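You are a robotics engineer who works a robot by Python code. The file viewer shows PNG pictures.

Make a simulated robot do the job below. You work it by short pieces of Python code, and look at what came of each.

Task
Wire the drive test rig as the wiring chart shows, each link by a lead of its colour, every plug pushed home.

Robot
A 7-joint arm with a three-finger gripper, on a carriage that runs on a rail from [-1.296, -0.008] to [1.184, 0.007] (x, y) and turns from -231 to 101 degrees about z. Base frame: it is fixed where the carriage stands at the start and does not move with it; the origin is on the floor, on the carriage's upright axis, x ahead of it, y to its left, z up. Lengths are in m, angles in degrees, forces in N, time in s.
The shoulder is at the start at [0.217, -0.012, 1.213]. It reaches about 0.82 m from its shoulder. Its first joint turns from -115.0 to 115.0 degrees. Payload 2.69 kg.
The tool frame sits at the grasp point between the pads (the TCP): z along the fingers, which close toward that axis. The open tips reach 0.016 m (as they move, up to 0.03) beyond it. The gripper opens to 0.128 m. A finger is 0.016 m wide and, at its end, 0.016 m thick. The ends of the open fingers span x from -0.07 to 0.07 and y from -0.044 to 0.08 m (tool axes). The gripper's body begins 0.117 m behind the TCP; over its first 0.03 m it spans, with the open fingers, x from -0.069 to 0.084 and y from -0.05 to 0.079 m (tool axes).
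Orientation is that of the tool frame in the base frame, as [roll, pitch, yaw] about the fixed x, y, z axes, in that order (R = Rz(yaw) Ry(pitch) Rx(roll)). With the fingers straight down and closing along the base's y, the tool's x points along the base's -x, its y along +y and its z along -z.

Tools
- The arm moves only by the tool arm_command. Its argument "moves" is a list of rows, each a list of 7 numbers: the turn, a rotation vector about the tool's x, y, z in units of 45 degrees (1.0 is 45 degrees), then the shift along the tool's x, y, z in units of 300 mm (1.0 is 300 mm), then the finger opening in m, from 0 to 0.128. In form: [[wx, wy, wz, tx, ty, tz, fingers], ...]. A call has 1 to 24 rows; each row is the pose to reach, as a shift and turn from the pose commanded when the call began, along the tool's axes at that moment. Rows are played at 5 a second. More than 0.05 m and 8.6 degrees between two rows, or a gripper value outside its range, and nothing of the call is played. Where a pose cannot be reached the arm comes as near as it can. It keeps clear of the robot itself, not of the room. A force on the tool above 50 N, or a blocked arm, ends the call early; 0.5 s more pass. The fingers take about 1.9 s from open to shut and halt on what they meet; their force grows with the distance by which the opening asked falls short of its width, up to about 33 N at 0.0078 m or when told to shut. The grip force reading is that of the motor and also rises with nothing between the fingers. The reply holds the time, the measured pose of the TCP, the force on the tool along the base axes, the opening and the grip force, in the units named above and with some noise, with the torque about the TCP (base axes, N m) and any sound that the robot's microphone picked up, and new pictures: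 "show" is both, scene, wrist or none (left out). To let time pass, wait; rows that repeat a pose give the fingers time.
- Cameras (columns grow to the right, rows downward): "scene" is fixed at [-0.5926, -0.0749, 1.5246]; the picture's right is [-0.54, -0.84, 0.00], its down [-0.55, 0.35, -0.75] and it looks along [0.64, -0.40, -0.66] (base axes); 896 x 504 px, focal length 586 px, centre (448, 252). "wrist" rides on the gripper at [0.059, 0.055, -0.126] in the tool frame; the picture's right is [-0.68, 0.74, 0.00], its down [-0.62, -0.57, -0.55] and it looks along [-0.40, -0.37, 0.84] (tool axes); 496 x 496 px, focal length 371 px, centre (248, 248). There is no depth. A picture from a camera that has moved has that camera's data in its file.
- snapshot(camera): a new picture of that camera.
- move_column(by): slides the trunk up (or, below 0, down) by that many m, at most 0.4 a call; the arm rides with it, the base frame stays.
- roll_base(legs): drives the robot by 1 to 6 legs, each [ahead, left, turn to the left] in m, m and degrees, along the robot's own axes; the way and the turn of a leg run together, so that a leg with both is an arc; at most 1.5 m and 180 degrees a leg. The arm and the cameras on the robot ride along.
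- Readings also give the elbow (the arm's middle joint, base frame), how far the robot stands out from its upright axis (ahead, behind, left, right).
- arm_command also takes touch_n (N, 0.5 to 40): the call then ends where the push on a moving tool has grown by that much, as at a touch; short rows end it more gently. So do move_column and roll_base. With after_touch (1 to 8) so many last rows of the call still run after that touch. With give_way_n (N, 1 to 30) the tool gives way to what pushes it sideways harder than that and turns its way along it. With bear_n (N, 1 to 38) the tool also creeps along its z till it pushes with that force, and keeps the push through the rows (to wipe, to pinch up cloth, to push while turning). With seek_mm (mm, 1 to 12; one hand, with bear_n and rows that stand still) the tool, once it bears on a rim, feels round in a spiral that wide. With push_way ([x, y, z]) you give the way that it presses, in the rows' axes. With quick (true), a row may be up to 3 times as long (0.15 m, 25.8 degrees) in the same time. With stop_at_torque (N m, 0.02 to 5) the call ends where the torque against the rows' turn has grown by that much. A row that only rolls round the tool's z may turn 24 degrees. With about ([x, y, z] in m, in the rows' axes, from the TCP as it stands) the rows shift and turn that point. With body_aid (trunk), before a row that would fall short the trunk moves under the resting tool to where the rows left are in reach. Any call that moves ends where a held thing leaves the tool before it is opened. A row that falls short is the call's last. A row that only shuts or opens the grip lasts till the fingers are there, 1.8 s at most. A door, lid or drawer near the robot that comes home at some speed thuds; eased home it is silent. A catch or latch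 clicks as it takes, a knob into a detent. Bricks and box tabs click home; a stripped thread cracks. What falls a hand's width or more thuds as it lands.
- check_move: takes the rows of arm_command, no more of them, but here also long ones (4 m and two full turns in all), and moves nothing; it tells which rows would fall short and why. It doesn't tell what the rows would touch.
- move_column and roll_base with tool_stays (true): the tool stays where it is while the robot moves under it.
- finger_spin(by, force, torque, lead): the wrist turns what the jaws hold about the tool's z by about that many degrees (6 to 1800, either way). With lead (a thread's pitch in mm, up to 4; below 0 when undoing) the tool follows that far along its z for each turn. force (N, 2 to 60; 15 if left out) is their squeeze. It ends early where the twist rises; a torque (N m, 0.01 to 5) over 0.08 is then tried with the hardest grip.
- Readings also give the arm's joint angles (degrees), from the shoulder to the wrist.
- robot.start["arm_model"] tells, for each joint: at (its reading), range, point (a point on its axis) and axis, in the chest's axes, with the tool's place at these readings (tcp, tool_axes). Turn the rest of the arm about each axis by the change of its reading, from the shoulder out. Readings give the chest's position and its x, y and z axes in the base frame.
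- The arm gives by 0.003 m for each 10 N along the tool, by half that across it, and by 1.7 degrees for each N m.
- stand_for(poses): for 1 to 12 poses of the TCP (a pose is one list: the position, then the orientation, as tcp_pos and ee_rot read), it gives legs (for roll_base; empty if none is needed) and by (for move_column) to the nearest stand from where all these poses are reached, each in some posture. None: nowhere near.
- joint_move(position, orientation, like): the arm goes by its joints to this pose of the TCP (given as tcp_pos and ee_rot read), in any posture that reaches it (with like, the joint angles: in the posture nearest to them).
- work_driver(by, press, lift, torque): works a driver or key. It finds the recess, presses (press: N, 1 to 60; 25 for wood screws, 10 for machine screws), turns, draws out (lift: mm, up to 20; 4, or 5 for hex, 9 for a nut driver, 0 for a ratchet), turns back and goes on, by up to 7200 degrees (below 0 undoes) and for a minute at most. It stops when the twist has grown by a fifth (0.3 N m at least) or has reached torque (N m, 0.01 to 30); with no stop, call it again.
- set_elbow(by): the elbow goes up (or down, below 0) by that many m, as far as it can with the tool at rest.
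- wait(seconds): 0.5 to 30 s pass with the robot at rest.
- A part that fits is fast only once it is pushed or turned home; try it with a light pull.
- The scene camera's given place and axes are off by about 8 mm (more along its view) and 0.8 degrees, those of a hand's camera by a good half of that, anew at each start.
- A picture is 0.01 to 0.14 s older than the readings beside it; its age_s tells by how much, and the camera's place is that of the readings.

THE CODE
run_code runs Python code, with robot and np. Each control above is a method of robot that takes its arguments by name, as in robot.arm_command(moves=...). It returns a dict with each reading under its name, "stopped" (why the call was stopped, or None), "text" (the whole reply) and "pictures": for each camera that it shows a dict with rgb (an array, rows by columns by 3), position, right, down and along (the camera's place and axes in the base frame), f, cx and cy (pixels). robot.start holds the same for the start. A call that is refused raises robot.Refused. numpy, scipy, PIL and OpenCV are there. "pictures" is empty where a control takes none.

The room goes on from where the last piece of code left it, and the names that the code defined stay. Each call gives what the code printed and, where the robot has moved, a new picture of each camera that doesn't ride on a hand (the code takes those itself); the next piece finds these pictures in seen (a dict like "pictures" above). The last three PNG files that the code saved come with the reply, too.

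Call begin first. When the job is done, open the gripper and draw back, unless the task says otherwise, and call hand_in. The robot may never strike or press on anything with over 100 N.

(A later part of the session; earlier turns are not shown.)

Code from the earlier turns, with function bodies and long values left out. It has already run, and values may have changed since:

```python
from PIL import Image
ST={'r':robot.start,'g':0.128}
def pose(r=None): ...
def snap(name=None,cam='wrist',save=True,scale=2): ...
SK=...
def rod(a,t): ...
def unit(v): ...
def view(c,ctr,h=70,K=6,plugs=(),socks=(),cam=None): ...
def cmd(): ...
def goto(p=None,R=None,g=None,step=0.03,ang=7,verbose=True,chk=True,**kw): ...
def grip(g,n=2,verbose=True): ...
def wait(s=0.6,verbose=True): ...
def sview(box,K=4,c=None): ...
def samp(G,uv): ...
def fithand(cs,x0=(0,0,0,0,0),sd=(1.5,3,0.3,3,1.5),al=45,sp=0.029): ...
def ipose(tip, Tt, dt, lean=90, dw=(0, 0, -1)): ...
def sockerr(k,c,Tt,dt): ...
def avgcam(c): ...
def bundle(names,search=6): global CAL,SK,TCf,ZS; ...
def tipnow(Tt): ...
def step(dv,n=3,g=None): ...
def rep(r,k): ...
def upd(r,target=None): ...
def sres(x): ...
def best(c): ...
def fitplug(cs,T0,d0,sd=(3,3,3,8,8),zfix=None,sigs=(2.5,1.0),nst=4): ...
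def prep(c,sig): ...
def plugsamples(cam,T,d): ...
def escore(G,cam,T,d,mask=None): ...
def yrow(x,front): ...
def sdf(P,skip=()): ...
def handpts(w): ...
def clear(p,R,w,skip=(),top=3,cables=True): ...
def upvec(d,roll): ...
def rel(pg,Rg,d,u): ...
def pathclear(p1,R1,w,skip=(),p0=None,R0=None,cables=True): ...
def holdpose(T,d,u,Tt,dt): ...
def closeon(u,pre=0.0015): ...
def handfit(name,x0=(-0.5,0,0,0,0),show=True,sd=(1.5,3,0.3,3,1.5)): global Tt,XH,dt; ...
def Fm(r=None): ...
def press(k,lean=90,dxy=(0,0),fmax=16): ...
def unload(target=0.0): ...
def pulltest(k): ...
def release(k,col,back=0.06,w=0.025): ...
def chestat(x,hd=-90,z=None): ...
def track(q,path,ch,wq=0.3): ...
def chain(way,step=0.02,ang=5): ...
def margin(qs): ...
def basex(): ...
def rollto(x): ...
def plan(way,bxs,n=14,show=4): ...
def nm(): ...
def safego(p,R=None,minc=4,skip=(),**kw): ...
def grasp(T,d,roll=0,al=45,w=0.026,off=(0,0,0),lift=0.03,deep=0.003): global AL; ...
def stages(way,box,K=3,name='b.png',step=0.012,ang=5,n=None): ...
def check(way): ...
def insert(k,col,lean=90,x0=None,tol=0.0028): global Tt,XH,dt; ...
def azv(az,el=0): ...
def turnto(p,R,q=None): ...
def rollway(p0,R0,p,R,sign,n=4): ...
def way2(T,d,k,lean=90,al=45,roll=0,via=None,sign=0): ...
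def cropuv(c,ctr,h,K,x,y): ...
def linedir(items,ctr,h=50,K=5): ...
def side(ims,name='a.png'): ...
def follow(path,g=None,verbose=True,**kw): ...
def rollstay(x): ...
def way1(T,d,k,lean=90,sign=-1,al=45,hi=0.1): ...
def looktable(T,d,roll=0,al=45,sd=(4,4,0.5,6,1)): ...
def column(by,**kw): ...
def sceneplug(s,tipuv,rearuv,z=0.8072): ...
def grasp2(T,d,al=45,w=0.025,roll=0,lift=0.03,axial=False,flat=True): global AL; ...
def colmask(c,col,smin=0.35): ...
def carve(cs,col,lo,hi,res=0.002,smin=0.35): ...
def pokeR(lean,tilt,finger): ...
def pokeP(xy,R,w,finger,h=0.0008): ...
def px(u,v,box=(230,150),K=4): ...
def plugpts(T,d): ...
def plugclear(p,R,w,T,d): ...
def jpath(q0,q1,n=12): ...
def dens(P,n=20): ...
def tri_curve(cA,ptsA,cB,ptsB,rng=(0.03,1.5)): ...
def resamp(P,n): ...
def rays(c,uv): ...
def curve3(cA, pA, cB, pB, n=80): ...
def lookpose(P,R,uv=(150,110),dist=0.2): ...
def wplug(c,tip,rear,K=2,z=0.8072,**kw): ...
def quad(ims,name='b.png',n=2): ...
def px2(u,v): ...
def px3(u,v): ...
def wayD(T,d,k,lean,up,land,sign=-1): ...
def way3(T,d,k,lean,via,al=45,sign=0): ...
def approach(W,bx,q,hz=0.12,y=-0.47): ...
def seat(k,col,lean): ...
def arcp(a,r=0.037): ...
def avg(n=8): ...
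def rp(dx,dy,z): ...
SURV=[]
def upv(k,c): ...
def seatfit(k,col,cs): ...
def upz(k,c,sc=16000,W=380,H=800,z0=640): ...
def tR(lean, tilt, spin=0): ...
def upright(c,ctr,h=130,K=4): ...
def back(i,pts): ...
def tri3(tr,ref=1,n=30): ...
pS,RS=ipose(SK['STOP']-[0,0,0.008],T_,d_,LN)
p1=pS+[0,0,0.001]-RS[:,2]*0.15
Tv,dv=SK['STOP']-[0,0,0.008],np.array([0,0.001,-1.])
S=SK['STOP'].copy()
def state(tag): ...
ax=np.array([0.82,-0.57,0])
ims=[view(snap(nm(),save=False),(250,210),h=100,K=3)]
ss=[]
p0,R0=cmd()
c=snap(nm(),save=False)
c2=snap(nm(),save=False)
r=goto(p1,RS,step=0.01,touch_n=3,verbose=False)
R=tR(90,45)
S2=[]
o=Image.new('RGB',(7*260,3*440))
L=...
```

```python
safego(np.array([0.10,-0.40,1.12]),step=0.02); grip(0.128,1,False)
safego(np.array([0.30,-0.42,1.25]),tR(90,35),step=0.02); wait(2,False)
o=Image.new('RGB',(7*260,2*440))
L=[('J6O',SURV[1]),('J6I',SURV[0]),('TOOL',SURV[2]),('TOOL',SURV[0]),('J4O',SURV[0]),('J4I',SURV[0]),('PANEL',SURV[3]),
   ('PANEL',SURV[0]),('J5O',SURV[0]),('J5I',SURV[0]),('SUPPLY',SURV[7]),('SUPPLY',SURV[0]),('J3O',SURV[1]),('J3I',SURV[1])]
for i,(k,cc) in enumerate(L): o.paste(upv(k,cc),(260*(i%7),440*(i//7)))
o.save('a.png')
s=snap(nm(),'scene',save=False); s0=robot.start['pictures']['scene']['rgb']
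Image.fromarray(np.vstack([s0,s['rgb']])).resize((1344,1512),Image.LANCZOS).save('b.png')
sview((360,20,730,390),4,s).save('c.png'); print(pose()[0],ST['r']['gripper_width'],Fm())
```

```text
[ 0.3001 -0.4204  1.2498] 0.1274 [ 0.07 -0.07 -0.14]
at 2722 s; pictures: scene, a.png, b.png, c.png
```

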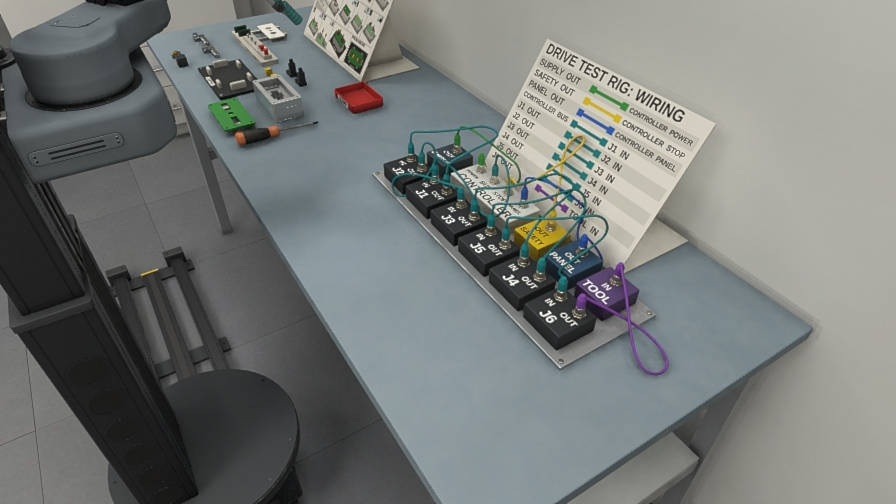

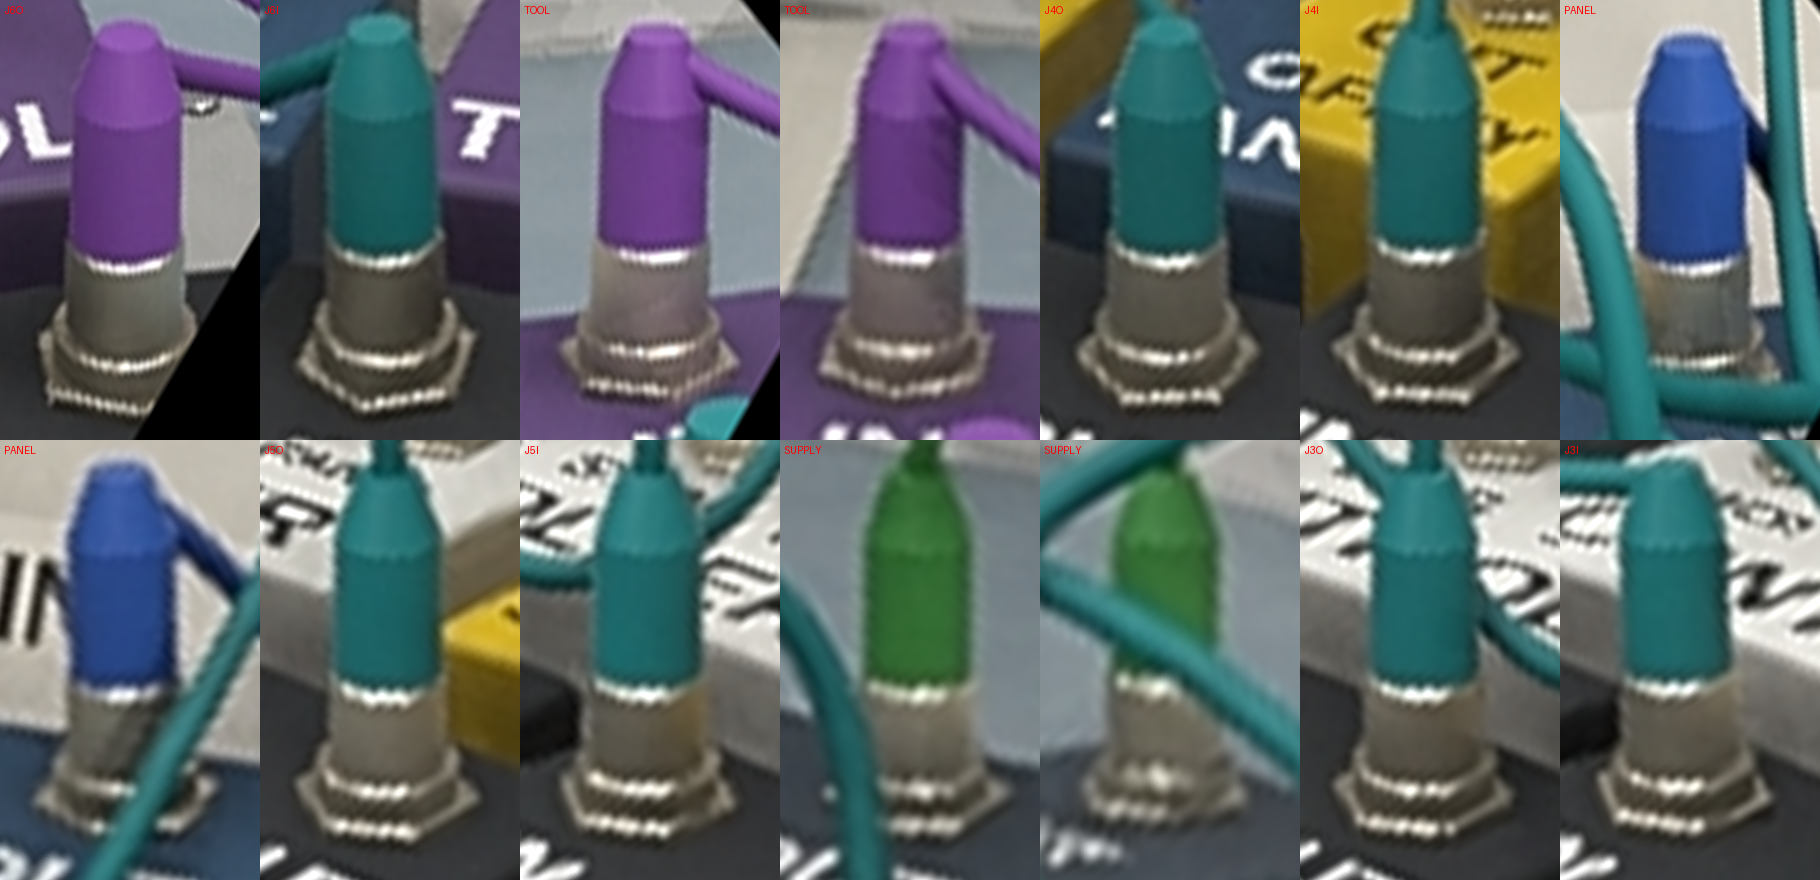

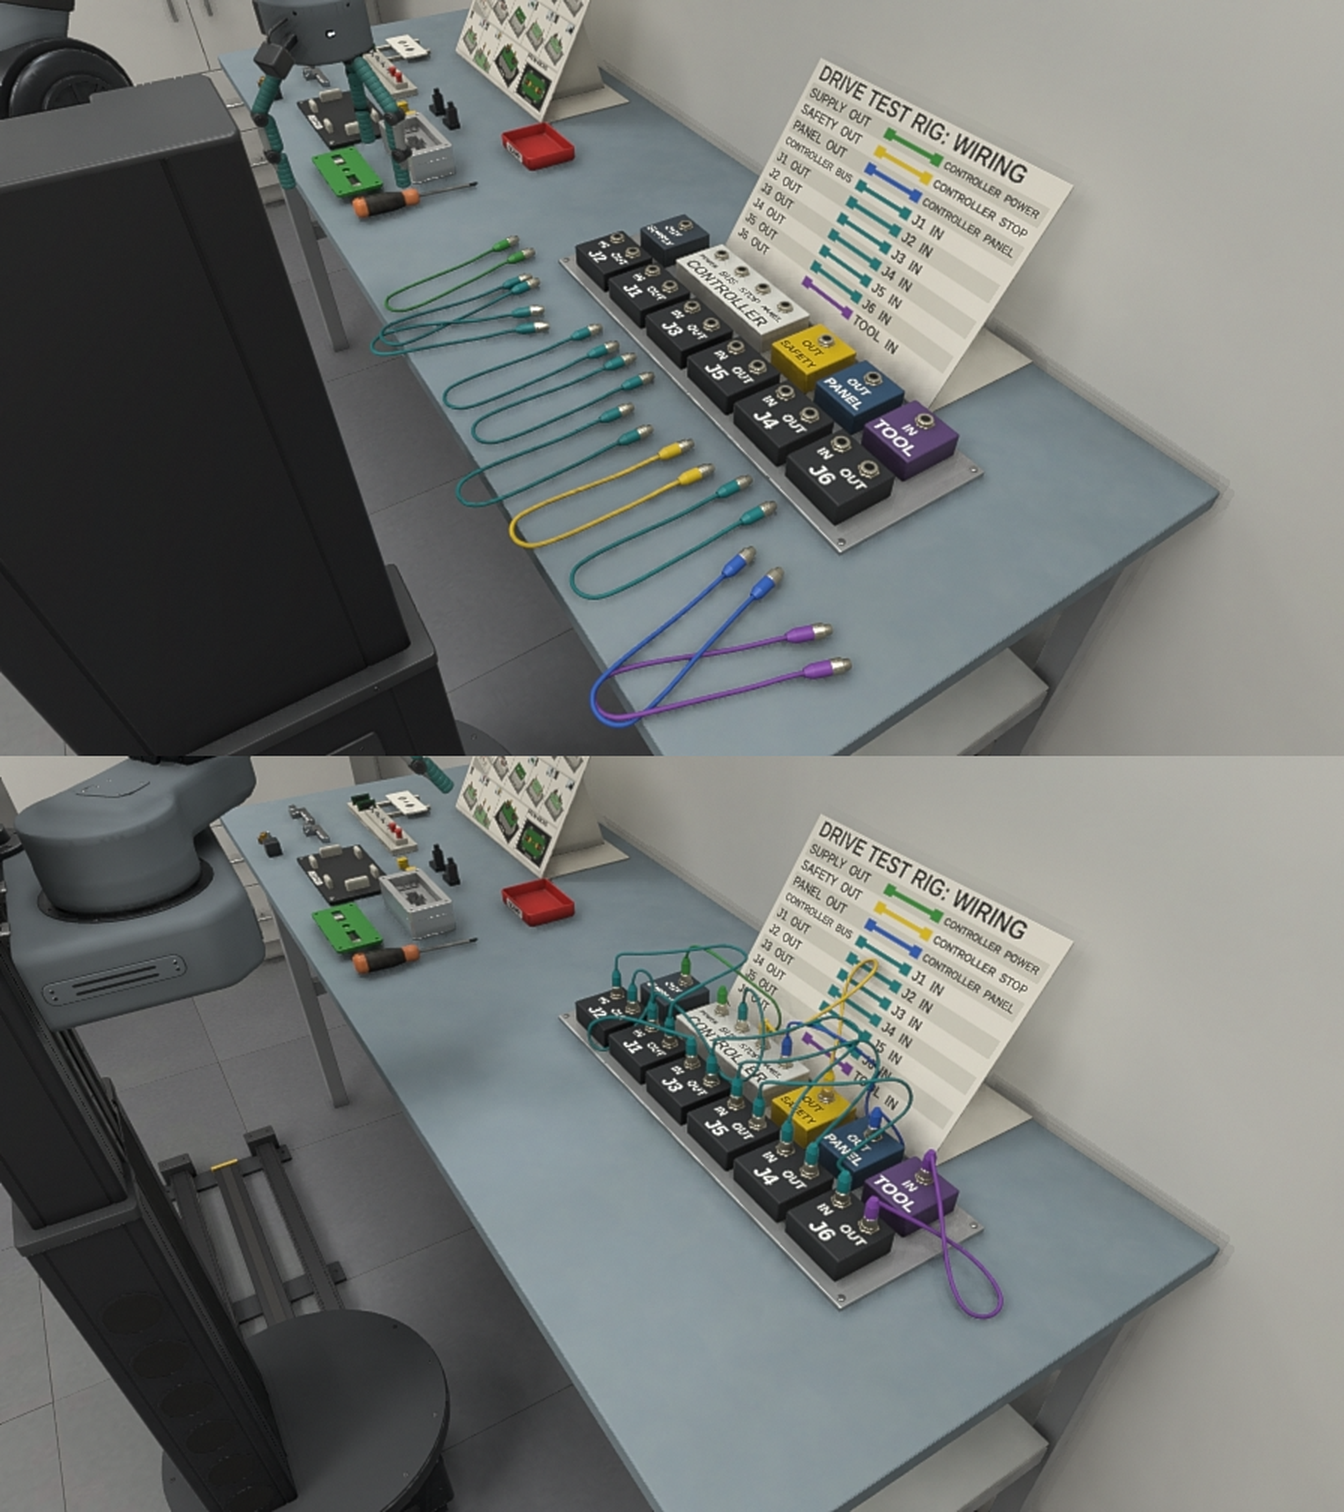

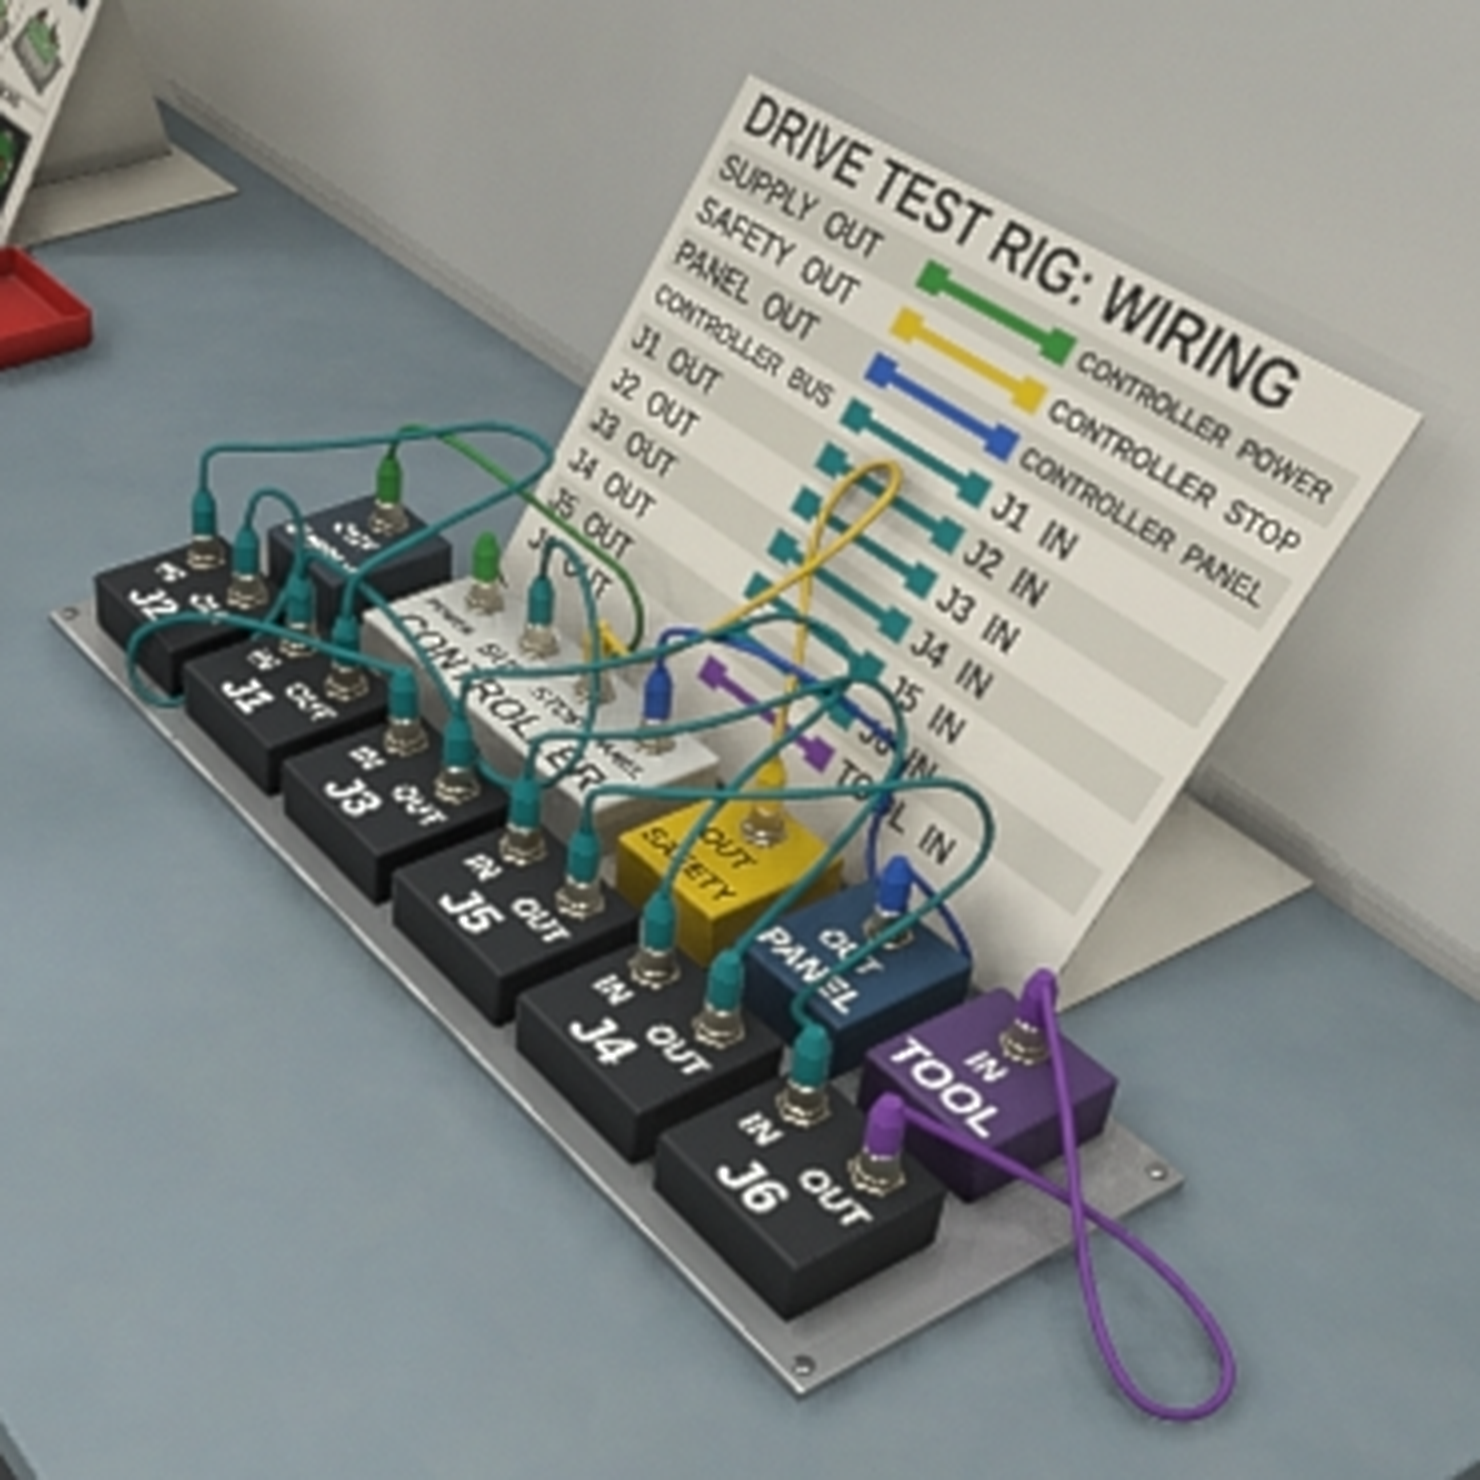

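Request:
hand_in()

```text
Handed in.
```

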